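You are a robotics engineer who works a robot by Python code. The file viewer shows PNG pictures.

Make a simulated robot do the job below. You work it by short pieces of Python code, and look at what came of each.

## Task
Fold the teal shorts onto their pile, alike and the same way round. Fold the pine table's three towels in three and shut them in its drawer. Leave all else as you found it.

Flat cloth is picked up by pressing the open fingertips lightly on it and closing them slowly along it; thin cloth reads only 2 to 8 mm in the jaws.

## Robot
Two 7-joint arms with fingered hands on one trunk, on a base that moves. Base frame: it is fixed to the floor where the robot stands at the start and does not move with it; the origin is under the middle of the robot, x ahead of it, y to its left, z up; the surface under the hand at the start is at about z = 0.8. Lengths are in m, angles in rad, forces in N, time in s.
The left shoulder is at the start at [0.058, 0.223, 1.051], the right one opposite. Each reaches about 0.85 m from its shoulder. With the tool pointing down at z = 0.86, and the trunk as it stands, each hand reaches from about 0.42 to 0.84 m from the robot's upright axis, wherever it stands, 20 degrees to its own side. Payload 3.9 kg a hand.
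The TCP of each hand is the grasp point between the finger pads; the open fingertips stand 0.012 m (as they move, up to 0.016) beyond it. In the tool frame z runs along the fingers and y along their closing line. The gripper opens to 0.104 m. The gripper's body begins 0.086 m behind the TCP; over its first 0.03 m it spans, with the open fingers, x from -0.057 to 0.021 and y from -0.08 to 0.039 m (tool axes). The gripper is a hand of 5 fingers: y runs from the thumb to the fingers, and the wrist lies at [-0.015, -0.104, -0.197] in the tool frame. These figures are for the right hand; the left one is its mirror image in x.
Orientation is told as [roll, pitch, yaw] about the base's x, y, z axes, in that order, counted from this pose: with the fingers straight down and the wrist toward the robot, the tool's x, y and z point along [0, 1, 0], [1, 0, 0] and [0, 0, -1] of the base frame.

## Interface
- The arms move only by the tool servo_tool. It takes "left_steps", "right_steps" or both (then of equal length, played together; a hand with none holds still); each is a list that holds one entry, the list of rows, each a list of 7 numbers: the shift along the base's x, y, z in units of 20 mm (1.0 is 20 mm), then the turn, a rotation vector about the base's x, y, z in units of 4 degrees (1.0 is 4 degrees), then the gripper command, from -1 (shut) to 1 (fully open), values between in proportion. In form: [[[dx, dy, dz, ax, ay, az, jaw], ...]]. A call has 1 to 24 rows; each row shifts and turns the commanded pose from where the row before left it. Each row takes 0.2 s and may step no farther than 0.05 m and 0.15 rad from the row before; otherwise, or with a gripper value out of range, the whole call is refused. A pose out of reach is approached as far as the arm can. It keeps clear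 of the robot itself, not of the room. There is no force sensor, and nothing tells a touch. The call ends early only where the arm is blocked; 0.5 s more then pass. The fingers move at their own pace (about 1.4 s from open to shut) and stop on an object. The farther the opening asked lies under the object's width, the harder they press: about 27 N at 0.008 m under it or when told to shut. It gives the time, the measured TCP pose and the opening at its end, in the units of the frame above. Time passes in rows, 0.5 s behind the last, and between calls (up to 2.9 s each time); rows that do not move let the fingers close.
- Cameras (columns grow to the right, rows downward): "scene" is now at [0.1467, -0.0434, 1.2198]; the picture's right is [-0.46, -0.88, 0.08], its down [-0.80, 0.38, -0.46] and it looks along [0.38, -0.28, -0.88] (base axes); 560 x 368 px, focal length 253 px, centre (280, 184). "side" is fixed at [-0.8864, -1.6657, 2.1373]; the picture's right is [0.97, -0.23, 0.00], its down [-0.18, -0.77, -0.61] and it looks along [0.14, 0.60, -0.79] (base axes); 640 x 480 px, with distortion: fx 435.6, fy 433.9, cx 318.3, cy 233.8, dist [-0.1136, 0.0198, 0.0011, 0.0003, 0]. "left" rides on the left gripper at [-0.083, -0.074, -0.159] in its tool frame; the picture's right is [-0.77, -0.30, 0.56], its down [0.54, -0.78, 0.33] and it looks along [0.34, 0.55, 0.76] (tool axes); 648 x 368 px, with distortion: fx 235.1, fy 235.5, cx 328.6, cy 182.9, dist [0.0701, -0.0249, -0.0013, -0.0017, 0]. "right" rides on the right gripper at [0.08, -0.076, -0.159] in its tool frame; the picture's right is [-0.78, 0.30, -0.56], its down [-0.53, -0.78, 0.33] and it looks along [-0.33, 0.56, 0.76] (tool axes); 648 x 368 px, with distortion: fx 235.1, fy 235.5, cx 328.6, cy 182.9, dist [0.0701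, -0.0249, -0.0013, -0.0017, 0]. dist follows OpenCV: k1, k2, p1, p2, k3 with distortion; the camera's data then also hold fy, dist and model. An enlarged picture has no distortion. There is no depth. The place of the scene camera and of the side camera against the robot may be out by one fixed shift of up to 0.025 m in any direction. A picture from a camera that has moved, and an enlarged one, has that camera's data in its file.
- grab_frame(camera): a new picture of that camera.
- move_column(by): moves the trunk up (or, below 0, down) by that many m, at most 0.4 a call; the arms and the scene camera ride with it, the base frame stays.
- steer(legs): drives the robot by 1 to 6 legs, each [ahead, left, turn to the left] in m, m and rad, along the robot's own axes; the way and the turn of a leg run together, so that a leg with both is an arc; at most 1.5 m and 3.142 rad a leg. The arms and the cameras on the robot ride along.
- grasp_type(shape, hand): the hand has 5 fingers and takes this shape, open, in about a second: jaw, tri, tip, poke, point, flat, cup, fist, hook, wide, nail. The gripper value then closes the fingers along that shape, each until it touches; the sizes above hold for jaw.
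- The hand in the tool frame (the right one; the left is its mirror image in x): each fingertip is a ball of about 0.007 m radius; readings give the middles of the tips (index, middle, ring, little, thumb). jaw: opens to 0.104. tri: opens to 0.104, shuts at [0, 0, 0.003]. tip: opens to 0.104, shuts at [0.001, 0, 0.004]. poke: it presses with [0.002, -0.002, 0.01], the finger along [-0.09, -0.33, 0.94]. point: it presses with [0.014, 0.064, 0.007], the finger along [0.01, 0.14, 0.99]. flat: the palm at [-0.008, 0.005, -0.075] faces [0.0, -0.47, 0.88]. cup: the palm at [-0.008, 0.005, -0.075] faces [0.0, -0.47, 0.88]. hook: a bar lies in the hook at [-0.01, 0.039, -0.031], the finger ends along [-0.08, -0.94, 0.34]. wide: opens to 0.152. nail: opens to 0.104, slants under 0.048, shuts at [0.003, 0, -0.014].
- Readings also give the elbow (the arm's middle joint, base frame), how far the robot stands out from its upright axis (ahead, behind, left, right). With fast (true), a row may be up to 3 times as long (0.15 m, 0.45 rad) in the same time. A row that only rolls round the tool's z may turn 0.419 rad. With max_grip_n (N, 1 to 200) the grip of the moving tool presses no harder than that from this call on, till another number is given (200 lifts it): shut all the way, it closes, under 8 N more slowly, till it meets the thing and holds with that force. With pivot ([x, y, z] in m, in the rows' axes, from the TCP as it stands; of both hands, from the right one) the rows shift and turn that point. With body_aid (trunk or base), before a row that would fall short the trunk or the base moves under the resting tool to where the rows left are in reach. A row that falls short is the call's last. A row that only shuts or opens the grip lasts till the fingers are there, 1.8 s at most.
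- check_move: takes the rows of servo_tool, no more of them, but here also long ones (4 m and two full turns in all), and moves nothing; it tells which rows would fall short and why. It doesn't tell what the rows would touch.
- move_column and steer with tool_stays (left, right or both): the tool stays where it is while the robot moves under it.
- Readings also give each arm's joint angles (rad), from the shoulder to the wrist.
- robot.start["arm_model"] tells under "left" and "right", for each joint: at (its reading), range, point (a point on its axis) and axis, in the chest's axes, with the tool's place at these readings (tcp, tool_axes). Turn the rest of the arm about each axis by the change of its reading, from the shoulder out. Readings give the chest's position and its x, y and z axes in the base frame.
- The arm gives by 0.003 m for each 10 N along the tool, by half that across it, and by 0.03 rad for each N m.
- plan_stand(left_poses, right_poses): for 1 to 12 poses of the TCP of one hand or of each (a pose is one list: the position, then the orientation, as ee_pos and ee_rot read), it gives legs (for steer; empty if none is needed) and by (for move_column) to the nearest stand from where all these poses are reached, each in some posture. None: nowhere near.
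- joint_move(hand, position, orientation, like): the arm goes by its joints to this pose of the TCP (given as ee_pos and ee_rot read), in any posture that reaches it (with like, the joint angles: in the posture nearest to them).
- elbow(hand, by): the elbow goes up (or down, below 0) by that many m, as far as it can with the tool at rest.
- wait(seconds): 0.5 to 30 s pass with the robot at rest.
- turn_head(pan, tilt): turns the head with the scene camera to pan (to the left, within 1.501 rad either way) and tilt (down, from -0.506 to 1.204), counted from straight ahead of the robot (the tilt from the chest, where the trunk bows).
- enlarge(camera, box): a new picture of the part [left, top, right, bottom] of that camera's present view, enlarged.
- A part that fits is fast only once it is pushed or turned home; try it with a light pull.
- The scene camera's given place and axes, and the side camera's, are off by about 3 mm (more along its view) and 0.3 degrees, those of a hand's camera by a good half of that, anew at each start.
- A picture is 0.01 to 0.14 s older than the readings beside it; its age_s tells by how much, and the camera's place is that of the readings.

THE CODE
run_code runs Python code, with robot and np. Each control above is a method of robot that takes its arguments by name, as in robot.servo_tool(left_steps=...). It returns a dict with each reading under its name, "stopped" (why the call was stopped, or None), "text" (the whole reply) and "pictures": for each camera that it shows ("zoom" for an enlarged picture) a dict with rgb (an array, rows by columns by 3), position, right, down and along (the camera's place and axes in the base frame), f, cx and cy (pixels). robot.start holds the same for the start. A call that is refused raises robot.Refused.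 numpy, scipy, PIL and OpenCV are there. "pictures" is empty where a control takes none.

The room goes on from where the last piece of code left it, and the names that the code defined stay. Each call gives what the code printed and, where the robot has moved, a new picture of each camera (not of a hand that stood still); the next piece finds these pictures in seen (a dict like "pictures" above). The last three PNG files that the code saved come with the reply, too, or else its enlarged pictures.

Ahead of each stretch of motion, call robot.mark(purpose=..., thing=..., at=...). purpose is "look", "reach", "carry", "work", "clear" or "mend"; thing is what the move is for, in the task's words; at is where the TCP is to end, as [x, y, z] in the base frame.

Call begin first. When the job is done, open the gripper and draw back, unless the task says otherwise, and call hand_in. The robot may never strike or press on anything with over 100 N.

Request:
begin()

```text
The code runs in /workdir/runs/start0.
time_s: 0.0
left_ee_pos: [0.559, 0.0068, 0.9352]
left_ee_rot: [0.0, 0.002, 0.002]
left_gripper_width: 0.1036
left_shape: jaw
left_fingertips: [[-0.0054, 0.0585, 0.0029], [0.0105, 0.0588, 0.0039], [0.0279, 0.0601, -0.0005], [0.0439, 0.0568, -0.0192], [0.0004, -0.0591, 0.0016]]
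left_joint angles: [1.412, 0.148, -0.88, 1.679, 0.578, -1.93, 0.976]
left_elbow: [0.371, 0.256, 0.958]
right_ee_pos: [0.392, -0.3462, 0.9487]
right_ee_rot: [0.0, 0.0, 0.0]
right_gripper_width: 0.1036
right_shape: jaw
right_fingertips: [[0.0067, 0.0578, 0.0035], [-0.0113, 0.059, 0.0041], [-0.0274, 0.0597, 0.0004], [-0.0429, 0.0567, -0.0185], [-0.0005, -0.0589, 0.0019]]
right_joint angles: [0.421, 2.211, -0.209, 2.342, 1.613, -0.702, 0.815]
right_elbow: [0.029, -0.488, 1.242]
trunk travel left (down, up): [-0.175, 0.216]
robot x, y, heading: [-0.0004, -0.0027, 0.004]
stands out: [0.64, 0.42, 0.32, 0.57]
chest position: [0.0196, -0.0017, 1.0567]
chest axes: [[0.9858, 0.0003, -0.1678], [0.0, 1.0, 0.0016], [0.1678, -0.0016, 0.9858]]
head pan, tilt: [-0.489, 0.937]
at 0 s; pictures: scene, right, left, side
```

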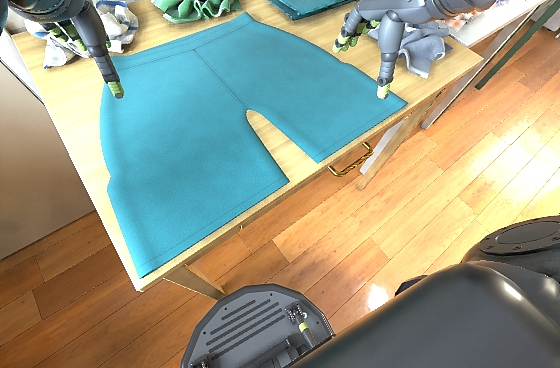

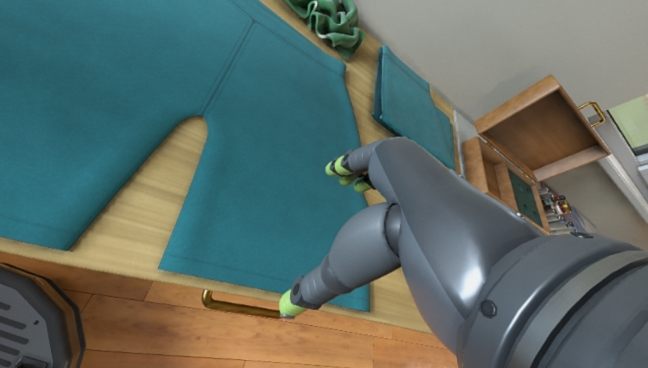

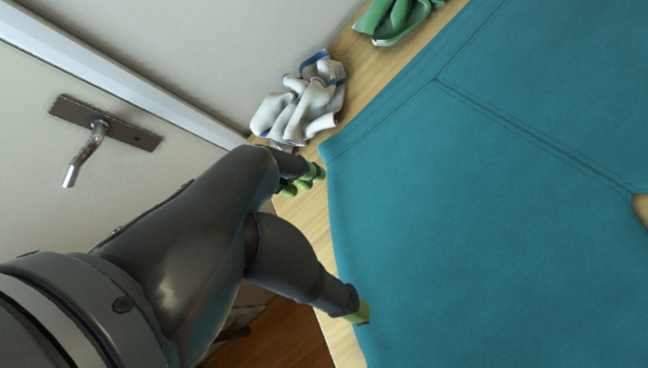

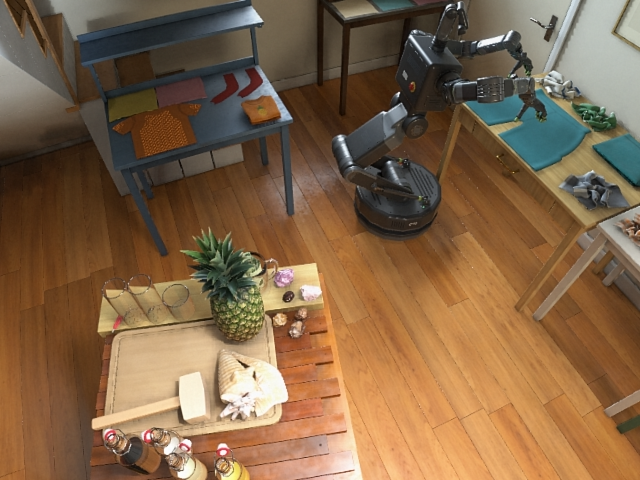

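```python
import json
from PIL import Image
print(robot.start.keys())
print(robot.start['text'])
print(json.dumps(robot.start['arm_model']))
for k,v in robot.start['pictures'].items():
    print(k,{a:(b if a!='rgb' else b.shape) for a,b in v.items()})
r=robot.enlarge(camera='side',box=[440,50,640,250])
print(r['text'])
Image.fromarray(r['pictures']['zoom']['rgb']).save('a.png')
r=robot.enlarge(camera='side',box=[540,110,640,250])
Image.fromarray(r['pictures']['zoom']['rgb']).save('b.png')
r=robot.enlarge(camera='right',box=[340,20,500,200])
Image.fromarray(r['pictures']['zoom']['rgb']).save('c.png')
```

```text
dict_keys(['stopped', 'text', 'time_s', 'left_ee_pos', 'left_ee_rot', 'left_gripper_width', 'left_shape', 'left_fingertips', 'left_joint angles', 'left_elbow', 'right_ee_pos', 'right_ee_rot', 'right_gripper_width', 'right_shape', 'right_fingertips', 'right_joint angles', 'right_elbow', 'trunk travel left (down, up)', 'robot x, y, heading', 'stands out', 'chest position', 'chest axes', 'head pan, tilt', 'pictures', 'arm_model'])
time_s: 0.0
left_ee_pos: [0.559, 0.0068, 0.9352]
left_ee_rot: [0.0, 0.002, 0.002]
left_gripper_width: 0.1036
left_shape: jaw
left_fingertips: [[-0.0054, 0.0585, 0.0029], [0.0105, 0.0588, 0.0039], [0.0279, 0.0601, -0.0005], [0.0439, 0.0568, -0.0192], [0.0004, -0.0591, 0.0016]]
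left_joint angles: [1.412, 0.148, -0.88, 1.679, 0.578, -1.93, 0.976]
left_elbow: [0.371, 0.256, 0.958]
right_ee_pos: [0.392, -0.3462, 0.9487]
right_ee_rot: [0.0, 0.0, 0.0]
right_gripper_width: 0.1036
right_shape: jaw
right_fingertips: [[0.0067, 0.0578, 0.0035], [-0.0113, 0.059, 0.0041], [-0.0274, 0.0597, 0.0004], [-0.0429, 0.0567, -0.0185], [-0.0005, -0.0589, 0.0019]]
right_joint angles: [0.421, 2.211, -0.209, 2.342, 1.613, -0.702, 0.815]
right_elbow: [0.029, -0.488, 1.242]
trunk travel left (down, up): [-0.175, 0.216]
robot x, y, heading: [-0.0004, -0.0027, 0.004]
stands out: [0.64, 0.42, 0.32, 0.57]
chest position: [0.0196, -0.0017, 1.0567]
chest axes: [[0.9858, 0.0003, -0.1678], [0.0, 1.0, 0.0016], [0.1678, -0.0016, 0.9858]]
head pan, tilt: [-0.489, 0.937]
{"left": {"at": [1.41145, 0.14765, -0.87982, 1.67866, 0.57858, -1.93103, 0.97546], "range": [[-1.15192, 2.96706], [-0.40143, 2.56563], [-2.56563, 2.56563], [0.03491, 2.51327], [-2.86234, 2.86234], [-2.00713, 2.00713], [-3.00197, 3.00197]], "point": [[0.0386, 0.1553, 0.0002], [0.0386, 0.2248, 0.0001], [0.1346, 0.2392, -0.0152], [0.3629, 0.2576, -0.0388], [0.393, 0.1841, 0.02], [0.4147, 0.0252, 0.1487], [0.4547, 0.0251, 0.111]], "axis": [[-0.0003, -1.0, 0.0016], [0.1575, 0.0015, 0.9875], [-0.9768, -0.1466, 0.156], [-0.029, -0.6316, -0.7747], [-0.1058, 0.7727, -0.626], [-0.5677, -0.5637, -0.5999], [-0.7267, 0.0008, 0.6869]], "slides": [false, false, false, false, false, false, false], "tcp": [0.5507, 0.0099, -0.0282], "tool_axes": [[-0.0019, 1.0, -0.0032], [0.986, 0.0024, 0.167], [0.167, -0.0028, -0.986]]}, "right": {"at": [0.41975, 2.21133, -0.20926, 2.34153, 1.61199, -0.70162, 0.81489], "range": [[-1.15192, 2.96706], [-0.40143, 2.56563], [-2.56563, 2.56563], [0.03491, 2.51327], [-2.86234, 2.86234], [-2.00713, 2.00713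], [-3.00197, 3.00197]], "point": [[0.0385, -0.1518, 0.0007], [0.0385, -0.2213, 0.0008], [0.0145, -0.3, 0.0545], [-0.0224, -0.4862, 0.1849], [0.0707, -0.454, 0.1765], [0.2474, -0.3576, 0.1348], [0.2875, -0.3577, 0.0971]], "axis": [[-0.0003, -1.0, 0.0016], [-0.9126, -0.0004, -0.4088], [-0.2445, -0.8008, 0.5467], [-0.1309, 0.5859, 0.7997], [0.8596, 0.469, -0.2029], [0.4989, -0.6845, 0.5316], [0.7278, -0.0021, -0.6858]], "slides": [false, false, false, false, false, false, false], "tcp": [0.3836, -0.3431, -0.0421], "tool_axes": [[0.0001, 1.0, -0.0029], [0.9857, 0.0004, 0.1685], [0.1685, -0.0029, -0.9857]]}}
scene {'position': array([ 0.1467, -0.0434,  1.2198]), 'right': array([-0.4625, -0.8832,  0.0773]), 'down': array([-0.8011,  0.379 , -0.4632]), 'along': array([ 0.3798, -0.2762, -0.8829]), 'f': 252.8, 'cx': 280.0, 'cy': 184.0, 'age_s': 0.03, 'rgb': (368, 560, 3)}
right {'position': array([ 0.3154, -0.2666,  1.1086]), 'right': array([ 0.2951, -0.7763,  0.557 ]), 'down': array([-0.7771, -0.5342, -0.3328]), 'along': array([ 0.5559, -0.3346, -0.7609]), 'f': 235.1, 'cx': 328.6, 'cy': 182.9, 'fy': 235.5, 'dist': array([ 0.0701, -0.0249, -0.0013, -0.0017,  0.    ]), 'model': 'radial', 'age_s': 0.04, 'rgb': (368, 648, 3)}
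left {'position': array([ 0.4865, -0.077 ,  1.0943]), 'right': array([-0.2977, -0.7752, -0.5571]), 'down': array([-0.7782,  0.5351, -0.3287]), 'along': array([ 0.553 ,  0.3357, -0.7626]), 'f': 235.1, 'cx': 328.6, 'cy': 182.9, 'fy': 235.5, 'dist': array([ 0.0701, -0.0249, -0.0013, -0.0017,  0.    ]), 'model': 'radial', 'age_s': 0.026, 'rgb': (368, 648, 3)}
side {'position': array([-0.8864, -1.6657,  2.1373]), 'right': array([ 0.9743, -0.2251,  0.    ]), 'down': array([-0.1782, -0.7711, -0.6112]), 'along': array([ 0.1376,  0.5955, -0.7915]), 'f': 435.6, 'cx': 318.3, 'cy': 233.8, 'fy': 433.9, 'dist': array([-0.1136,  0.0198,  0.0011,  0.0003,  0.    ]), 'model': 'radial', 'age_s': 0.087, 'rgb': (480, 640, 3)}
2.19 times; it has an f, cx and cy of its own
at 0 s; pictures: a.png, b.png, c.png
```

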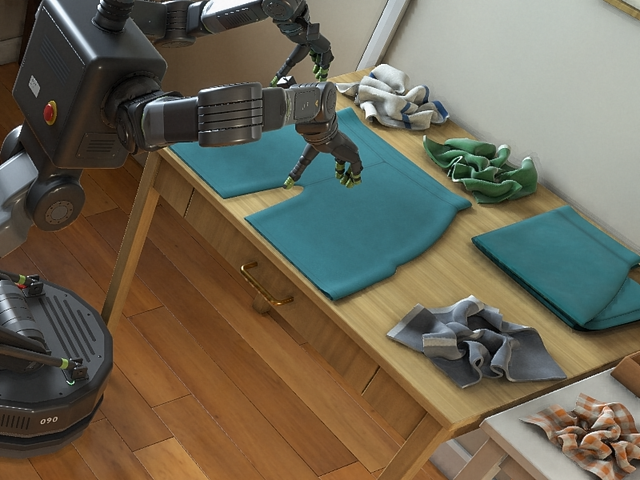

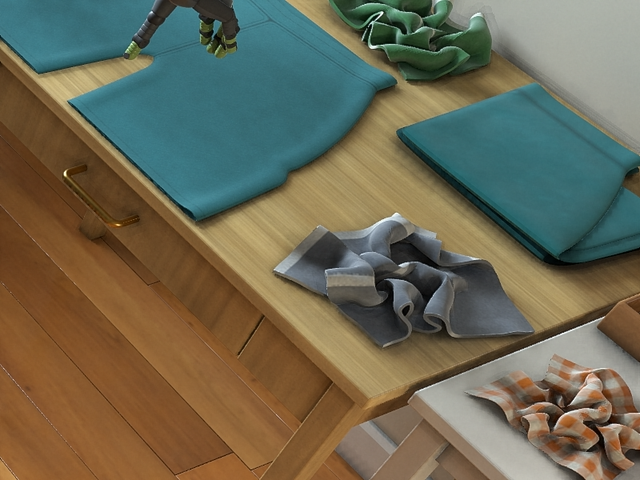

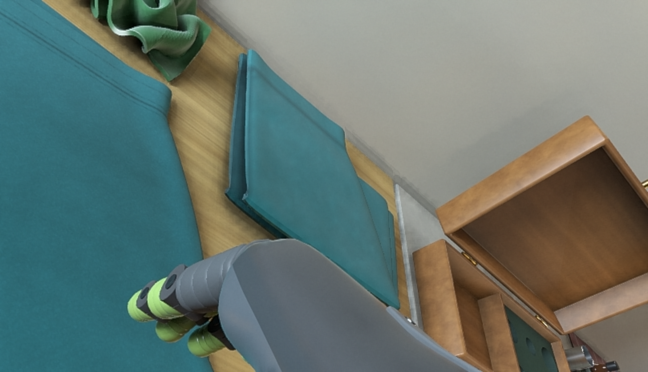

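```python
import cv2
from PIL import Image, ImageDraw
from scipy.spatial.transform import Rotation as Rot
np.set_printoptions(precision=4,suppress=True,linewidth=160)
def camR(p): return np.array([p['right'],p['down'],p['along']],float)
def camK(p): return np.array([[p['f'],0,p['cx']],[0,p.get('fy',p['f']),p['cy']],[0,0,1.]])
def camD(p): return np.array(p.get('dist',np.zeros(5)),float)
def ray(p,uv):
    n=cv2.undistortPoints(np.array([[uv]],float),camK(p),camD(p))[0,0]
    d=camR(p).T@np.array([n[0],n[1],1.]); return d/np.linalg.norm(d)
def onz(p,uv,z):
    d=ray(p,uv); o=np.array(p['position']); return o+d*(z-o[2])/d[2]
def proj(p,P):
    P=np.atleast_2d(np.array(P,float)); c=(P-np.array(p['position']))@camR(p).T
    z=np.maximum(c[:,2],1e-6); x=c[:,0]/z; y=c[:,1]/z; k1,k2,p1,p2,k3=camD(p)
    r2=x*x+y*y; f=1+k1*r2+k2*r2*r2+k3*r2**3
    xd=x*f+2*p1*x*y+p2*(r2+2*x*x); yd=y*f+p1*(r2+2*y*y)+2*p2*x*y
    K=camK(p); uv=np.stack([K[0,0]*xd+K[0,2],K[1,1]*yd+K[1,2]],1)
    uv[(c[:,2]<0.02)|((r2>3.2)&(abs(k1)>0))]=-1e4
    return uv
def tri(obs):
    A=np.zeros((3,3));b=np.zeros(3)
    for p,uv in obs:
        d=ray(p,uv);M=np.eye(3)-np.outer(d,d);A+=M;b+=M@np.array(p['position'])
    X=np.linalg.solve(A,b)
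    return X,[np.round(proj(p,X)[0]-uv,1) for p,uv in obs]
def ortho(p,xr,yr,z,s=1000,grid=0.05,name=None):
    # picture up = +x, left = +y
    H=int(round((xr[1]-xr[0])*s));W=int(round((yr[1]-yr[0])*s))
    X,Y=np.meshgrid(xr[1]-np.arange(H)/s,yr[1]-np.arange(W)/s,indexing='ij')
    uv=proj(p,np.stack([X.ravel(),Y.ravel(),np.full(X.size,z)],1)).astype(np.float32)
    im=cv2.remap(p['rgb'],uv[:,0].reshape(H,W),uv[:,1].reshape(H,W),cv2.INTER_CUBIC)
    if grid: im=drawgrid(im,xr,yr,s,grid)
    if name: Image.fromarray(im).save(name)
    return im
def drawgrid(im,xr,yr,s,grid):
    im=im.copy();H,W=im.shape[:2];ov=im.copy()
    for x in np.arange(np.ceil(xr[0]/grid)*grid,xr[1],grid):
        r=int(round((xr[1]-x)*s));cv2.line(ov,(0,r),(W,r),(255,255,255),1)
    for y in np.arange(np.ceil(yr[0]/grid)*grid,yr[1],grid):
        c=int(round((yr[1]-y)*s));cv2.line(ov,(c,0),(c,H),(255,255,255),1)
    im=cv2.addWeighted(im,0.78,ov,0.22,0)
    for x in np.arange(np.ceil(xr[0]/grid)*grid,xr[1],grid):
        r=int(round((xr[1]-x)*s));cv2.putText(im,'%.2f'%x,(2,r-2),0,0.38,(255,0,0),1,cv2.LINE_AA)
    for y in np.arange(np.ceil(yr[0]/grid)*grid,yr[1],grid):
        c=int(round((yr[1]-y)*s));cv2.putText(im,'%.2f'%y,(c-14,H-4),0,0.36,(255,0,0),1,cv2.LINE_AA)
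    return im
S0=robot.start['pictures']
def zoom(cam,box,name=None):
    p=robot.enlarge(camera=cam,box=[int(b) for b in box])['pictures']['zoom']
    if name: Image.fromarray(p['rgb']).save(name)
    return p
# crotch
print(tri([(S0['scene'],(248,109)),(S0['right'],(201,116)),(S0['left'],(632,196))]))
print(tri([(S0['scene'],(319,163)),(S0['right'],(159,269))]))
print(tri([(S0['scene'],(289,181)),(S0['right'],(69,251))]))
print(tri([(S0['scene'],(409,104)),(S0['right'],(370,311))]))
print(tri([(S0['scene'],(247,12)),(S0['right'],(346,64))]))
ortho(S0['scene'],(0.15,0.95),(-0.95,0.25),0.8,name='a.png')
zs=zoom('side',[440,50,640,250])
ortho(zs,(0.15,0.95),(-0.95,0.25),0.8,name='b.png')
ortho(S0['right'],(0.15,0.95),(-0.95,0.25),0.8,name='c.png')
```

```text
(array([ 0.5139, -0.1948,  0.8045]), [array([0.5, 1.6]), array([ 1.2, -2.6]), array([1.5, 0.1])])
(array([ 0.3329, -0.263 ,  0.8075]), [array([-0.2, -0.1]), array([-0. ,  0.6])])
(array([ 0.3238, -0.1942,  0.8002]), [array([0.9, 0.5]), array([ 0.1, -2.4])])
(array([ 0.3818, -0.5382,  0.8095]), [array([-1.6,  0.2]), array([1.4, 2.1])])
(array([ 0.8288, -0.3339,  0.8162]), [array([0.3, 1.3]), array([ 0.9, -1.2])])
at 0 s; pictures: a.png, b.png, c.png
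```

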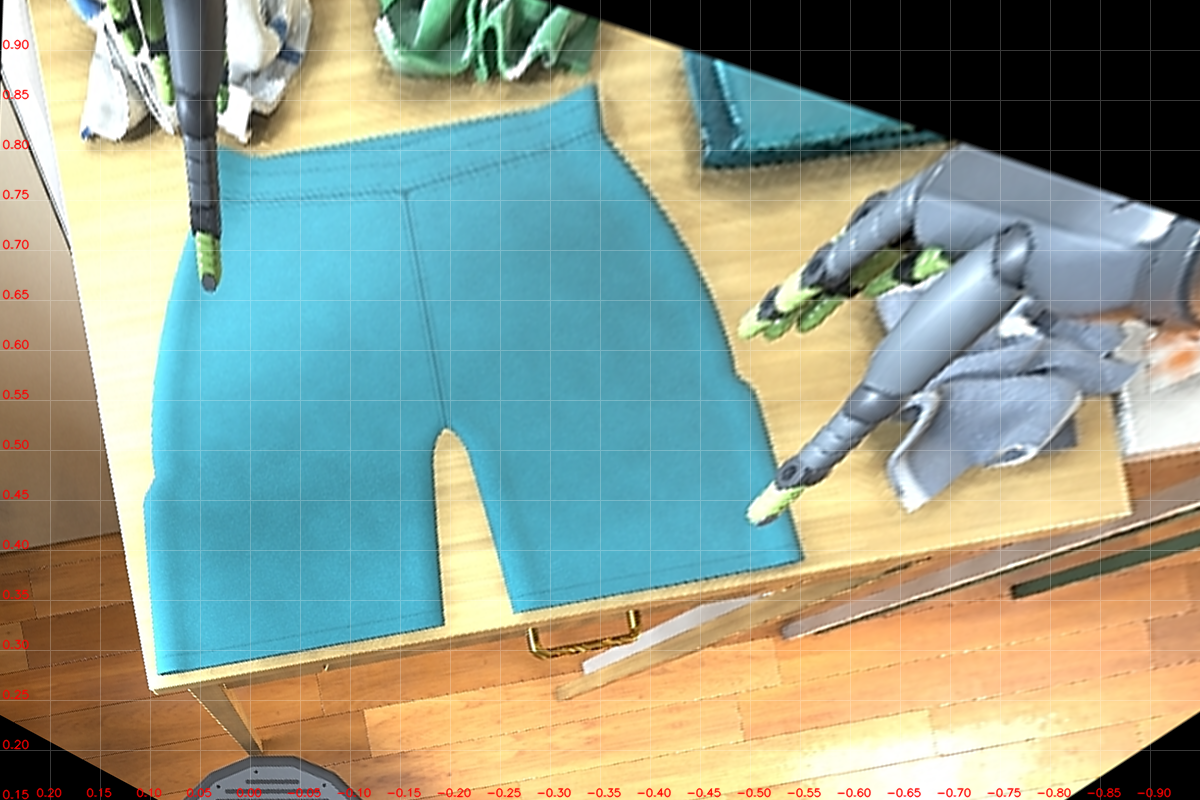

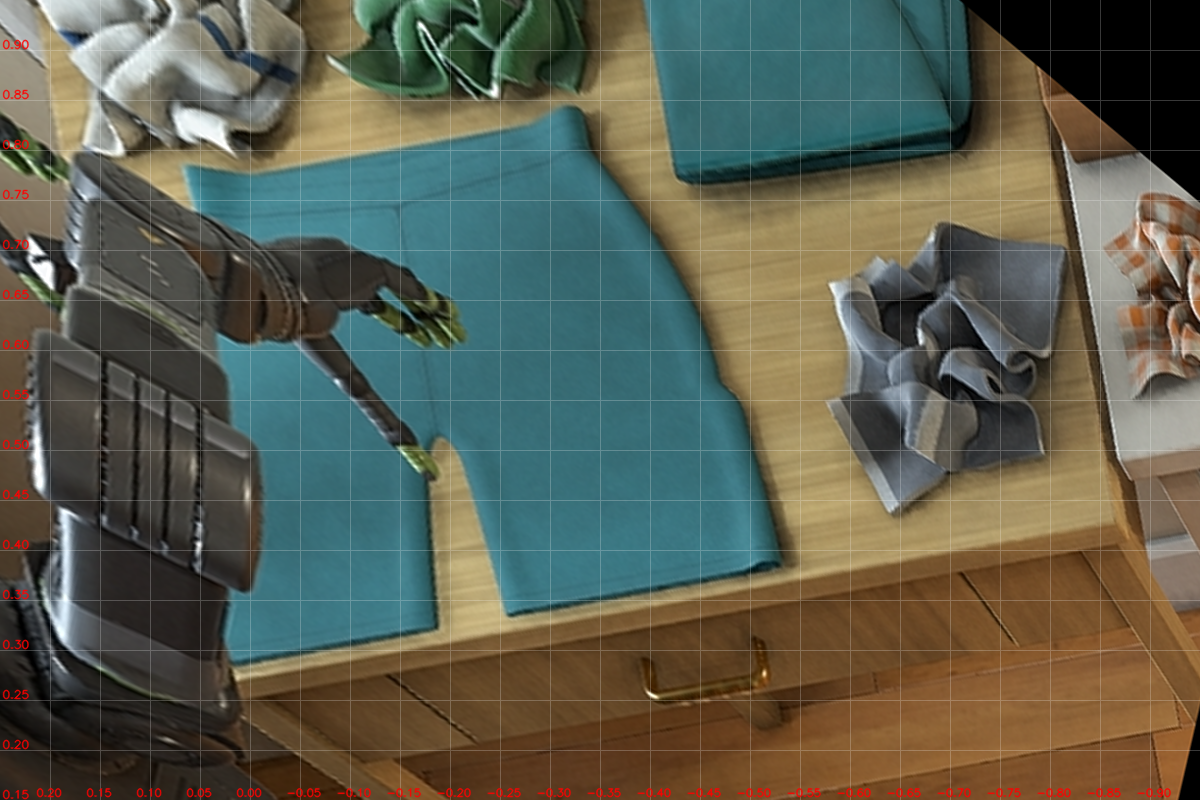

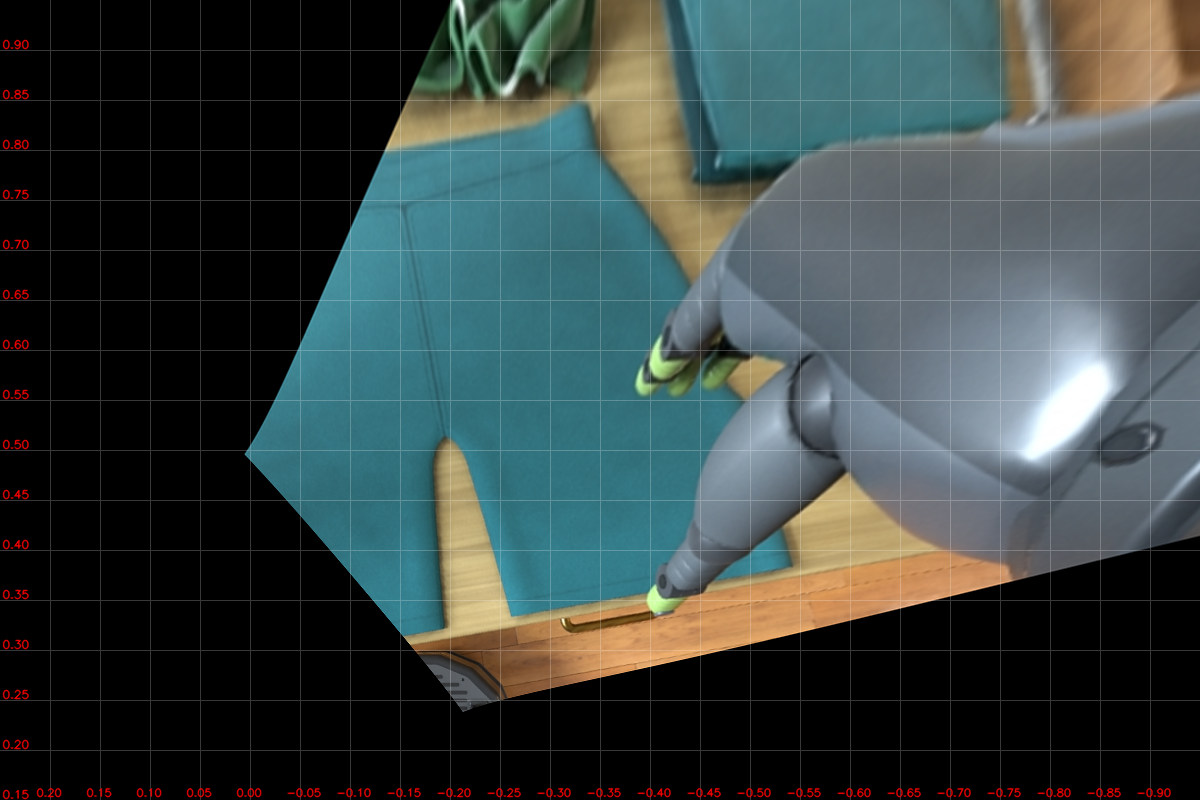

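```python
robot.mark(purpose='look',thing='pile of teal shorts and the towels',at=[0.392,-0.346,0.949])
r=robot.turn_head(pan=-0.42,tilt=0.5)
print(r['text'])
S1=robot.grab_frame(camera='scene')['pictures']['scene']
ortho(S1,(0.2,1.3),(-0.95,0.3),0.8,s=900,name='a.png')
```

```text
time_s: 1.3
left_ee_pos: [0.559, 0.0063, 0.9351]
left_ee_rot: [0.002, 0.004, 0.002]
left_gripper_width: 0.1036
left_shape: jaw
left_fingertips: [[-0.0054, 0.0585, 0.0029], [0.0105, 0.0588, 0.0039], [0.0279, 0.0601, -0.0005], [0.0439, 0.0568, -0.0192], [0.0004, -0.0591, 0.0016]]
left_joint angles: [1.412, 0.147, -0.881, 1.676, 0.578, -1.932, 0.976]
left_elbow: [0.371, 0.255, 0.958]
right_ee_pos: [0.3916, -0.346, 0.9489]
right_ee_rot: [0.002, 0.002, 0.0]
right_gripper_width: 0.1036
right_shape: jaw
right_fingertips: [[0.0067, 0.0578, 0.0035], [-0.0113, 0.059, 0.0041], [-0.0274, 0.0597, 0.0004], [-0.0429, 0.0567, -0.0185], [-0.0005, -0.0589, 0.0019]]
right_joint angles: [0.421, 2.211, -0.209, 2.342, 1.616, -0.703, 0.813]
right_elbow: [0.028, -0.488, 1.242]
trunk travel left (down, up): [-0.175, 0.216]
robot x, y, heading: [-0.0004, -0.0027, 0.004]
stands out: [0.64, 0.42, 0.32, 0.57]
chest position: [0.0196, -0.0017, 1.0567]
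chest axes: [[0.9858, 0.0003, -0.1678], [0.0, 1.0, 0.0016], [0.1678, -0.0016, 0.9858]]
head pan, tilt: [-0.421, 0.499]
at 1 s; pictures: scene, side, a.png
```

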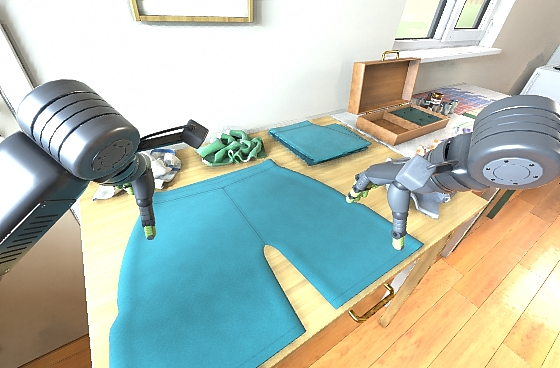

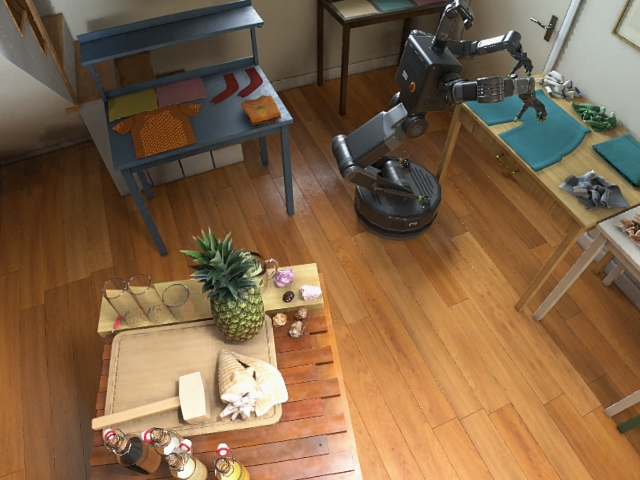

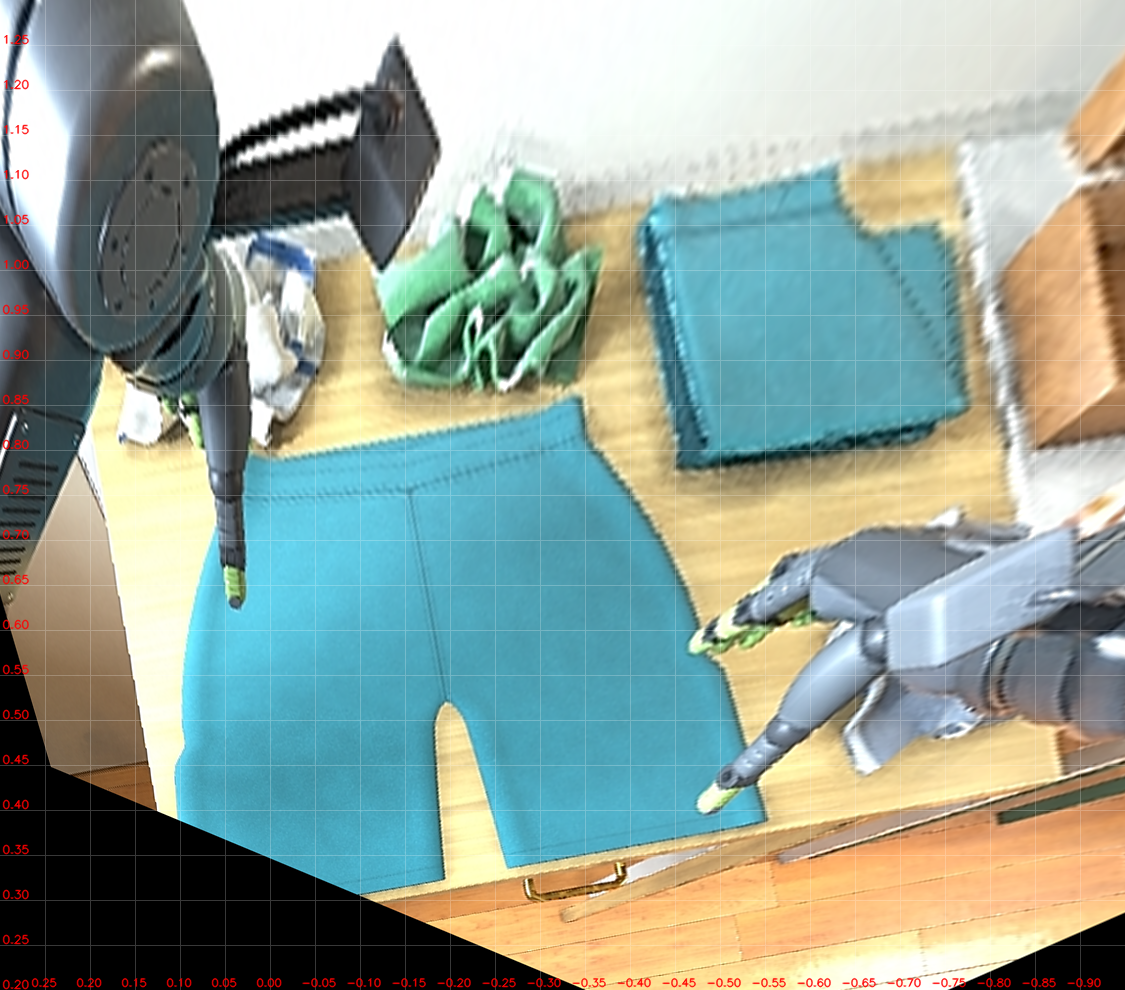

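```python
z1=zoom('scene',[260,105,380,180],'a.png')
z2=zoom('side',[580,130,640,200],'b.png')
z3=zoom('right',[365,35,465,175],'c.png')
```

```text
at 1 s; pictures: a.png, b.png, c.png
```

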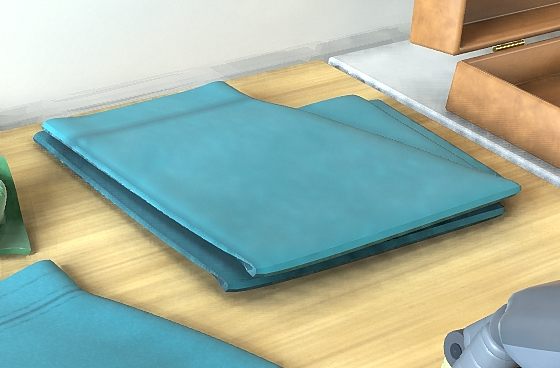

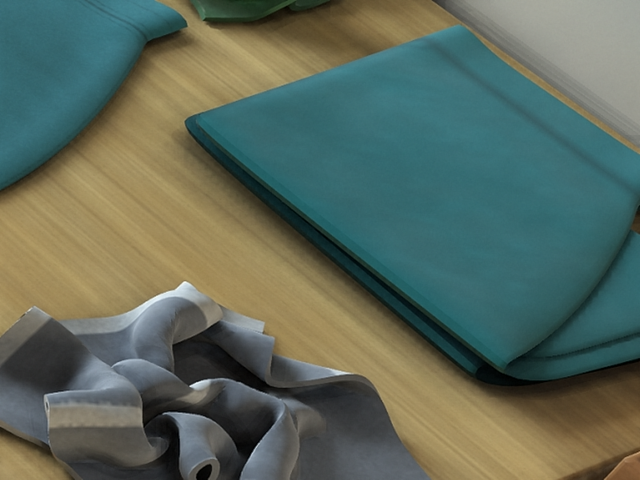

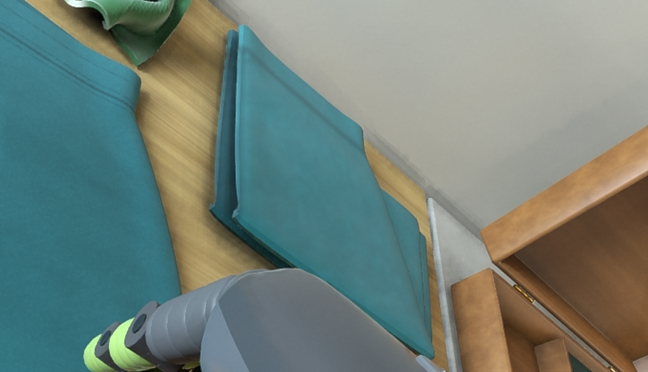

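```python
z1=zoom('right',[130,220,230,290],'a.png')
z2=zoom('left',[235,35,365,165],'b.png')
z3=zoom('side',[515,140,555,180],'c.png')
```

```text
at 1 s; pictures: a.png, b.png, c.png
```

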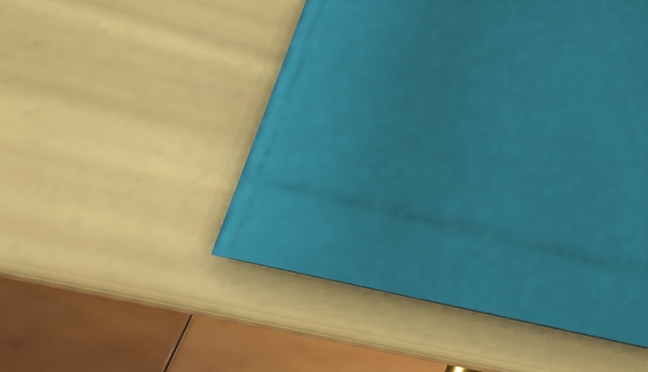

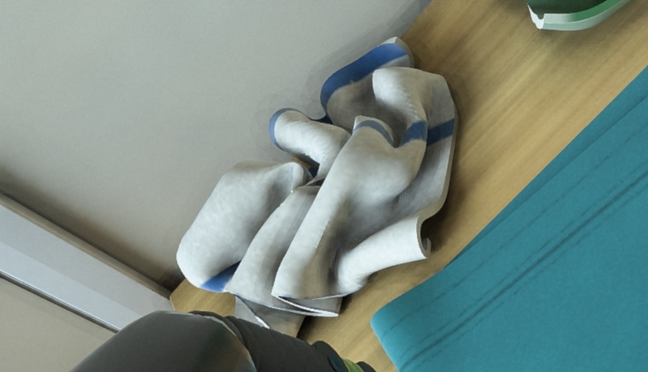

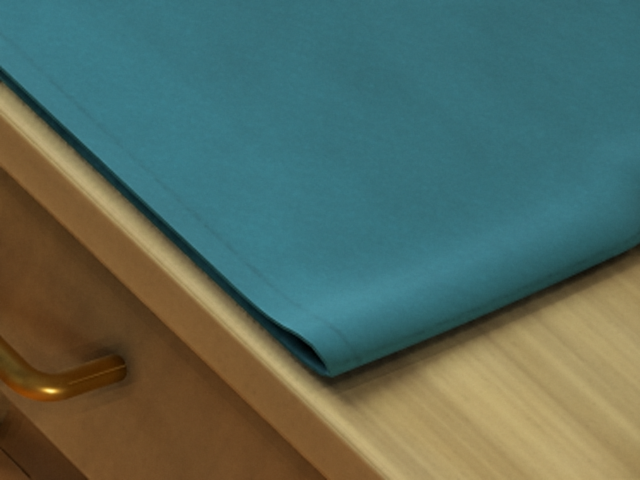

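```python
R0=np.array([[0,1,0],[1,0,0],[0,0,-1.]]).T
def toolR(rpy): return Rot.from_euler('xyz',rpy).as_matrix()@R0
def rpy_of(R): return Rot.from_matrix(R@R0.T).as_euler('xyz')
st=r if 'left_ee_pos' in r else robot.start
def tips(st,h):
    return np.array(st[h+'_ee_pos'])+np.array(st[h+'_fingertips'])@toolR(st[h+'_ee_rot']).T
def overlay(p,pts,name,col=(255,0,0)):
    im=p['rgb'].copy()
    for q in proj(p,pts):
        if q[0]>-100: cv2.circle(im,(int(round(q[0])),int(round(q[1]))),3,col,1,cv2.LINE_AA)
    Image.fromarray(im).save(name)
allt=np.vstack([tips(st,'left'),tips(st,'right')])
z1=zoom('scene',[330,170,430,260]);overlay(z1,allt,'a.png')
z2=zoom('scene',[95,170,195,260]);overlay(z2,allt,'b.png')
z3=zoom('side',[495,55,565,130]);overlay(z3,allt,'c.png')
print(z1['f'],z1['cx'],z1['cy'],z1['position'],z1['right'],z1['down'],z1['along'])
```

```text
1033.9 -128.9 57.2 [ 0.179  -0.0482  1.2597] [-0.4023 -0.9131  0.067 ] [-0.5783  0.1967 -0.7917] [ 0.7097 -0.3572 -0.6072]
at 1 s; pictures: a.png, b.png, c.png
```

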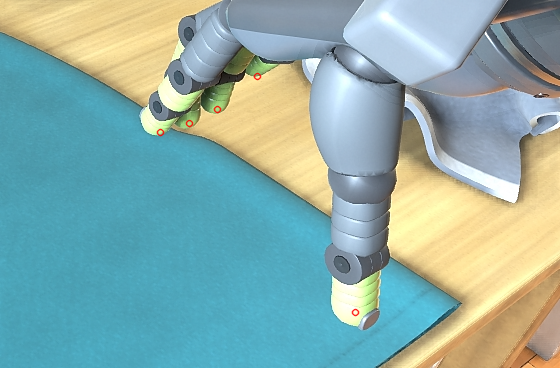

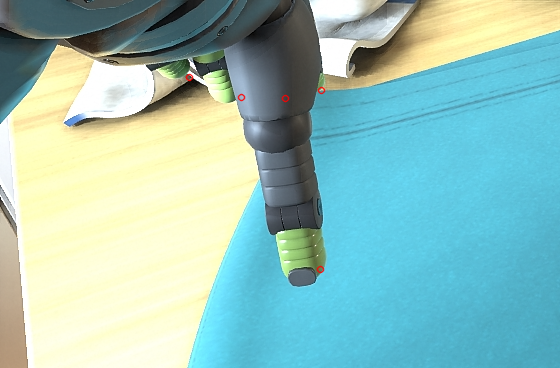

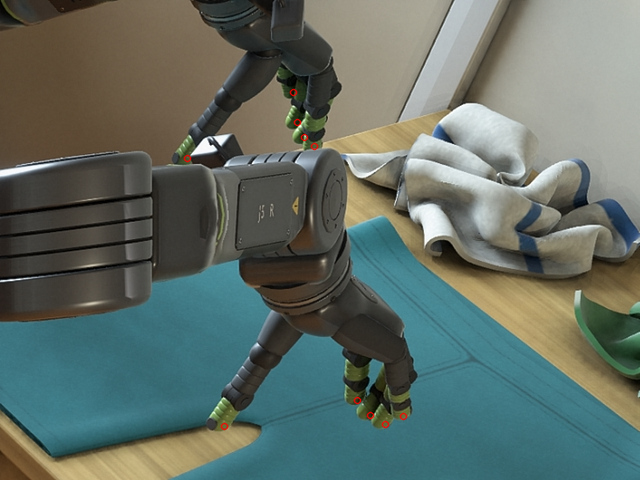

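```python
def zoomat(cam,P,half,base=None):
    base=base or robot.grab_frame(camera=cam)['pictures'][cam]
    H,W=base['rgb'].shape[:2]
    u,v=proj(base,P)[0]; hw=half; hh=half*H/W
    u=min(max(u,hw),W-hw); v=min(max(v,hh),H-hh)
    return zoom(cam,[u-hw,v-hh,u+hw,v+hh])
B={c:robot.grab_frame(camera=c)['pictures'][c] for c in ['scene','left','right','side']}
rows=[]
for P in [(0.513,-0.195,0.805),(0.745,-0.153,0.805)]:
    row=[]
    for c in ['scene','left','right','side']:
        z=zoomat(c,P,50 if c!='side' else 40,B[c])
        im=ortho(z,(P[0]-0.04,P[0]+0.04),(P[1]-0.04,P[1]+0.04),P[2],s=3500,grid=0.01)
        row.append(im)
    rows.append(np.hstack(row))
Image.fromarray(np.vstack(rows)).save('a.png')
```

```text
at 1 s; pictures: a.png
```

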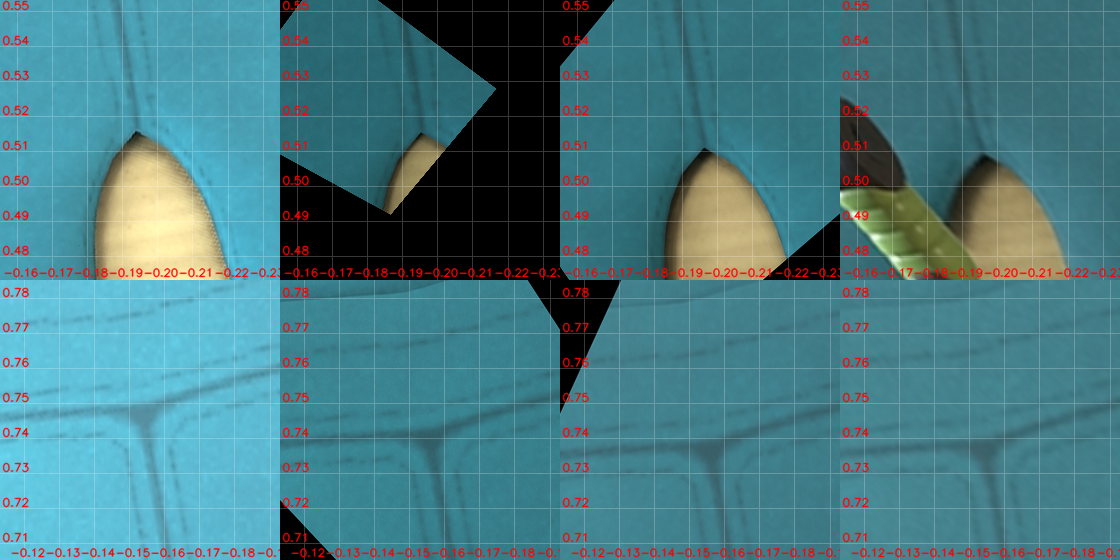

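```python
import time
TO=np.array([0.255,0.097,0.]);TH=0.178
def Rz(a): return Rot.from_euler('z',a).as_matrix()
def T2B(P): return np.array(P,float)@Rz(TH).T+TO
def B2T(P): return (np.array(P,float)-TO)@Rz(TH)
def camT(p):
    q=dict(p);q['position']=B2T(p['position'])
    for k in ['right','down','along']: q[k]=np.array(p[k])@Rz(TH)
    return q
def mosaic(cam,xr,yr,z,s=1000,tile=4,grid=0.05,name=None,ret=False):
    # top view in the table frame from enlarged tiles (nothing moves)
    base=robot.grab_frame(camera=cam)['pictures'][cam];H0,W0=base['rgb'].shape[:2]
    H=int(round((xr[1]-xr[0])*s));W=int(round((yr[1]-yr[0])*s))
    X,Y=np.meshgrid(xr[1]-np.arange(H)/s,yr[1]-np.arange(W)/s,indexing='ij')
    P=np.stack([X.ravel(),Y.ravel(),np.full(X.size,z)],1)
    uv=proj(camT(base),P)
    ok=(uv[:,0]>=0)&(uv[:,0]<W0)&(uv[:,1]>=0)&(uv[:,1]<H0)
    out=cv2.remap(base['rgb'],uv[:,0].reshape(H,W).astype(np.float32),uv[:,1].reshape(H,W).astype(np.float32),cv2.INTER_CUBIC).reshape(-1,3)
    if tile>1 and ok.any():
        u0,v0=uv[ok].min(0);u1,v1=uv[ok].max(0);tw,th=W0/tile,H0/tile
        nu=max(1,int(np.ceil((u1-u0)/(tw*0.92))));nv=max(1,int(np.ceil((v1-v0)/(th*0.92))))
        for i in range(nu):
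            for j in range(nv):
                a0,a1=u0+(u1-u0)*i/nu,u0+(u1-u0)*(i+1)/nu;b0,b1=v0+(v1-v0)*j/nv,v0+(v1-v0)*(j+1)/nv
                m=ok&(uv[:,0]>=a0)&(uv[:,0]<=a1)&(uv[:,1]>=b0)&(uv[:,1]<=b1)
                if m.sum()<50: continue
                cu=min(max((a0+a1)/2,tw/2),W0-tw/2);cv=min(max((b0+b1)/2,th/2),H0-th/2)
                zp=zoom(cam,[cu-tw/2,cv-th/2,cu+tw/2,cv+th/2]);h,w=zp['rgb'].shape[:2]
                q=proj(camT(zp),P).astype(np.float32)
                m&=(q[:,0]>=0)&(q[:,0]<=w-1)&(q[:,1]>=0)&(q[:,1]<=h-1)
                t=cv2.remap(zp['rgb'],q[:,0].reshape(H,W),q[:,1].reshape(H,W),cv2.INTER_LINEAR).reshape(-1,3)
                out[m]=t[m]
    raw=out.reshape(H,W,3);im=drawgrid(raw,xr,yr,s,grid) if grid else raw
    if name: Image.fromarray(im).save(name)
    return raw if ret else im
t=time.time()
mosaic('scene',(-0.08,0.8),(-1.05,0.08),0.803,name='a.png',tile=3);print(time.time()-t)
mosaic('side',(-0.08,0.8),(-1.05,0.08),0.803,name='b.png',tile=6);print(time.time()-t)
ortho(camT(S0['scene']),(-0.08,0.8),(-1.05,0.08),0.803,name='c.png');
```

```text
5.573462963104248
13.29869818687439
at 1 s; pictures: a.png, b.png, c.png
```

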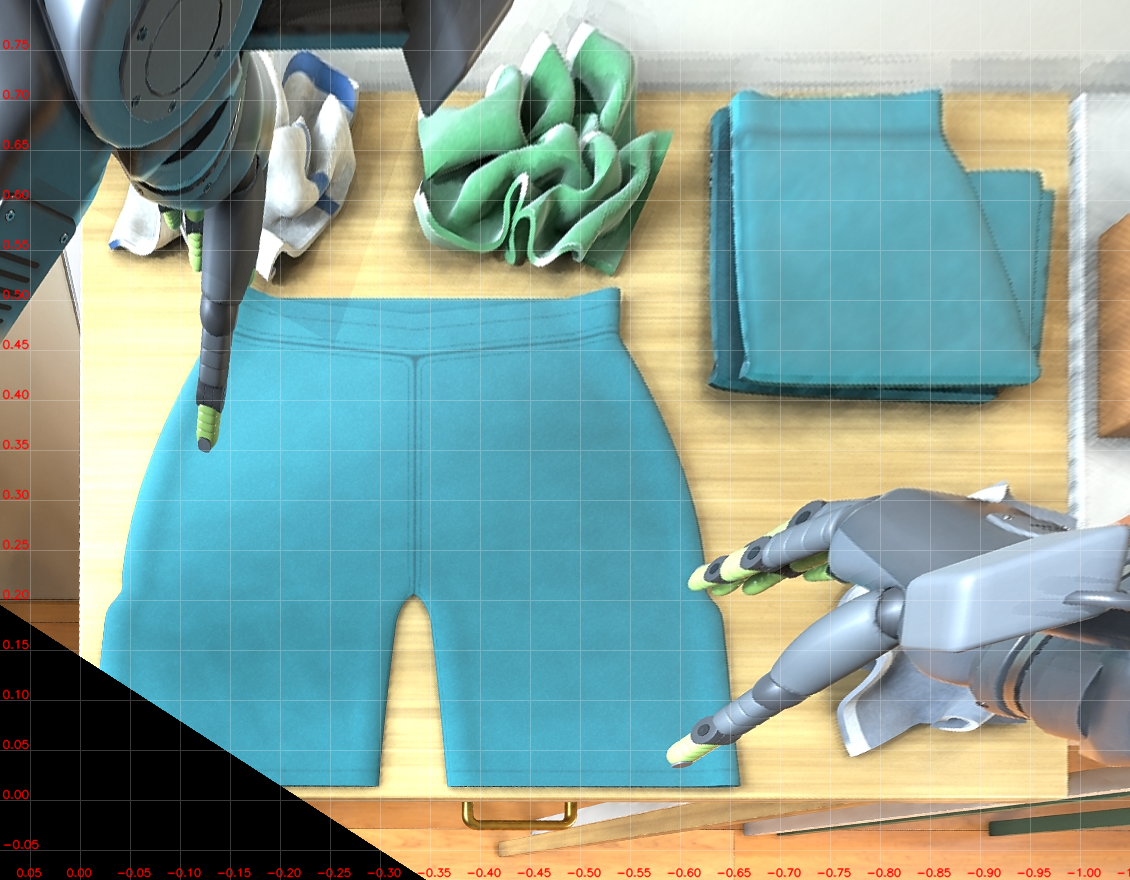

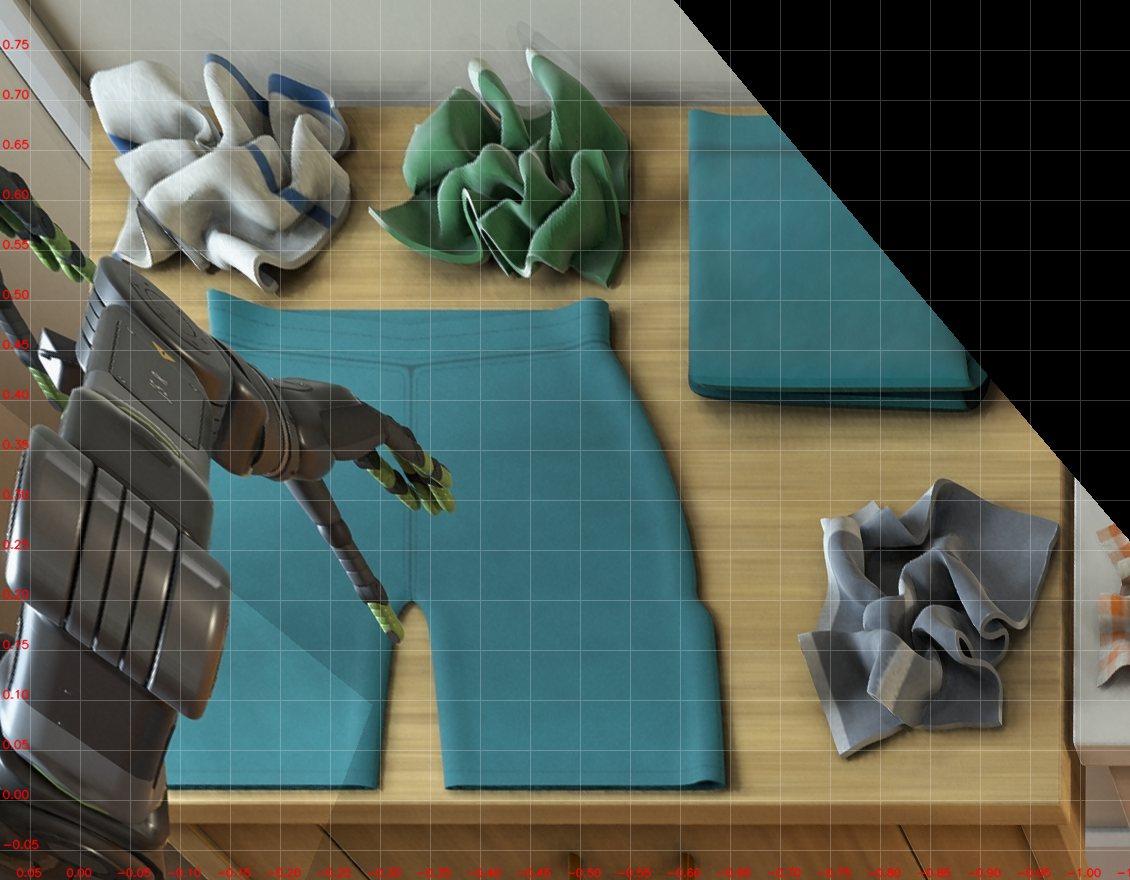

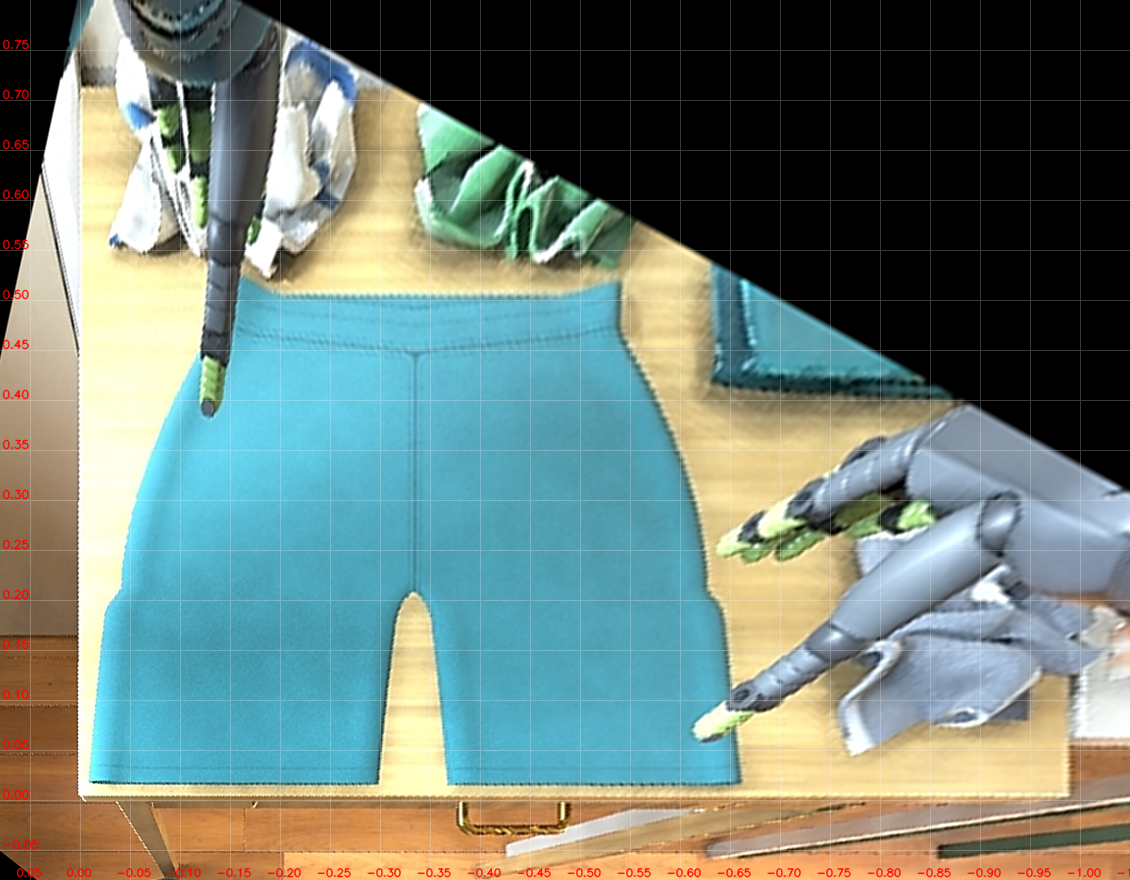

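```python
from scipy.optimize import least_squares
AM=robot.start['arm_model']
def _rot(a,t):
    a=a/np.linalg.norm(a);K=np.array([[0,-a[2],a[1]],[a[2],0,-a[0]],[-a[1],a[0],0]])
    return np.eye(3)+np.sin(t)*K+(1-np.cos(t))*K@K
ARM={h:{k:np.array(AM[h][k],float) for k in ['at','range','point','axis','tcp','tool_axes']} for h in ['left','right']}
def fkc(h,q):
    m=ARM[h];R=np.eye(3);t=np.zeros(3);pts=[];axs=[]
    for i in range(7):
        pts.append(R@m['point'][i]+t);axs.append(R@m['axis'][i])
        Ri=_rot(m['axis'][i],q[i]-m['at'][i]);ti=m['point'][i]-Ri@m['point'][i]
        t=R@ti+t;R=R@Ri
    return R@m['tcp']+t,R@m['tool_axes'].T,np.array(pts),np.array(axs)
def chest_of(st): return np.array(st['chest position']),np.array(st['chest axes']).T
cp,cR=chest_of(robot.start)
for h in ['left','right']:
    p,R,pts,_=fkc(h,ARM[h]['at']);print(cp+cR@p,cp+cR.T@p,cp+cR@pts[3],robot.start[h+'_ee_pos'],robot.start[h+'_elbow'])
    print(pts@cR.T+cp)
def ikc(h,p,R,q0,w=0.02,it=60):
    m=ARM[h];lo,hi=m['range'].T;q=np.clip(np.array(q0,float),lo+.02,hi-.02)
    for k in range(it):
        pp,RR,pts,ax=fkc(h,q);e=np.r_[p-pp,0.3*Rot.from_matrix(R@RR.T).as_rotvec()]
        J=np.vstack([np.cross(ax,pp-pts).T,0.3*ax.T])
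        mg=np.minimum(q-lo,hi-q);g=np.where(q-lo<hi-q,1,-1)*np.maximum(0,0.5-mg)
        W=np.ones(7)
        for _ in range(3):
            Jw=J*W;Jp=(Jw.T@np.linalg.inv(Jw@Jw.T+1e-4*np.eye(6)))*W[:,None]
            dq=Jp@e+(0.3 if k<it-8 else 0)*((np.eye(7)-Jp@J)@(g*W))
            bad=((q+dq<lo)|(q+dq>hi))&(W>0.5)
            if not bad.any():break
            W[bad]=0.03
        n=np.abs(dq).max()
        q=np.clip(q+dq*min(1,0.4/max(n,1e-9)),lo,hi)
        if np.linalg.norm(e)<2e-4 and n<2e-3: break
    pp,RR,pts,ax=fkc(h,q);err=np.linalg.norm(np.r_[p-pp,0.3*Rot.from_matrix(R@RR.T).as_rotvec()])
    return q,err,np.minimum(q-lo,hi-q).min(),pts
print(B2T([0,0,0]),B2T(robot.start['left_ee_pos']),B2T(robot.start['right_ee_pos']))
z=zoom('side',[310,0,550,250],'a.png')
```

```text
[0.5577 0.0084 0.9365] [0.5672 0.0082 1.1213] [0.3708 0.2561 0.958 ] [0.559, 0.0068, 0.9352] [0.371, 0.256, 0.958]
[[0.0577 0.1536 1.0507]
 [0.0577 0.2231 1.0507]
 [0.1497 0.2376 1.0195]
 [0.3708 0.2561 0.958 ]
 [0.4104 0.1825 1.0108]
 [0.4534 0.0234 1.1337]
 [0.4865 0.0234 1.0899]]
[ 0.3907 -0.3446  0.9503] [ 0.4047 -0.3449  1.0801] [ 0.0285 -0.4882  1.242 ] [0.392, -0.3462, 0.9487] [0.029, -0.488, 1.242]
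[[ 0.0577 -0.1535  1.0507]
 [ 0.0577 -0.223   1.0507]
 [ 0.043  -0.3018  1.1075]
 [ 0.0285 -0.4882  1.242 ]
 [ 0.1189 -0.456   1.2181]
 [ 0.2861 -0.3594  1.1475]
 [ 0.3193 -0.3595  1.1036]]
[-0.2681 -0.0503  0.    ] [ 0.2832 -0.1426  0.9352] [ 0.0564 -0.4605  0.9487]
at 1 s; pictures: a.png
```

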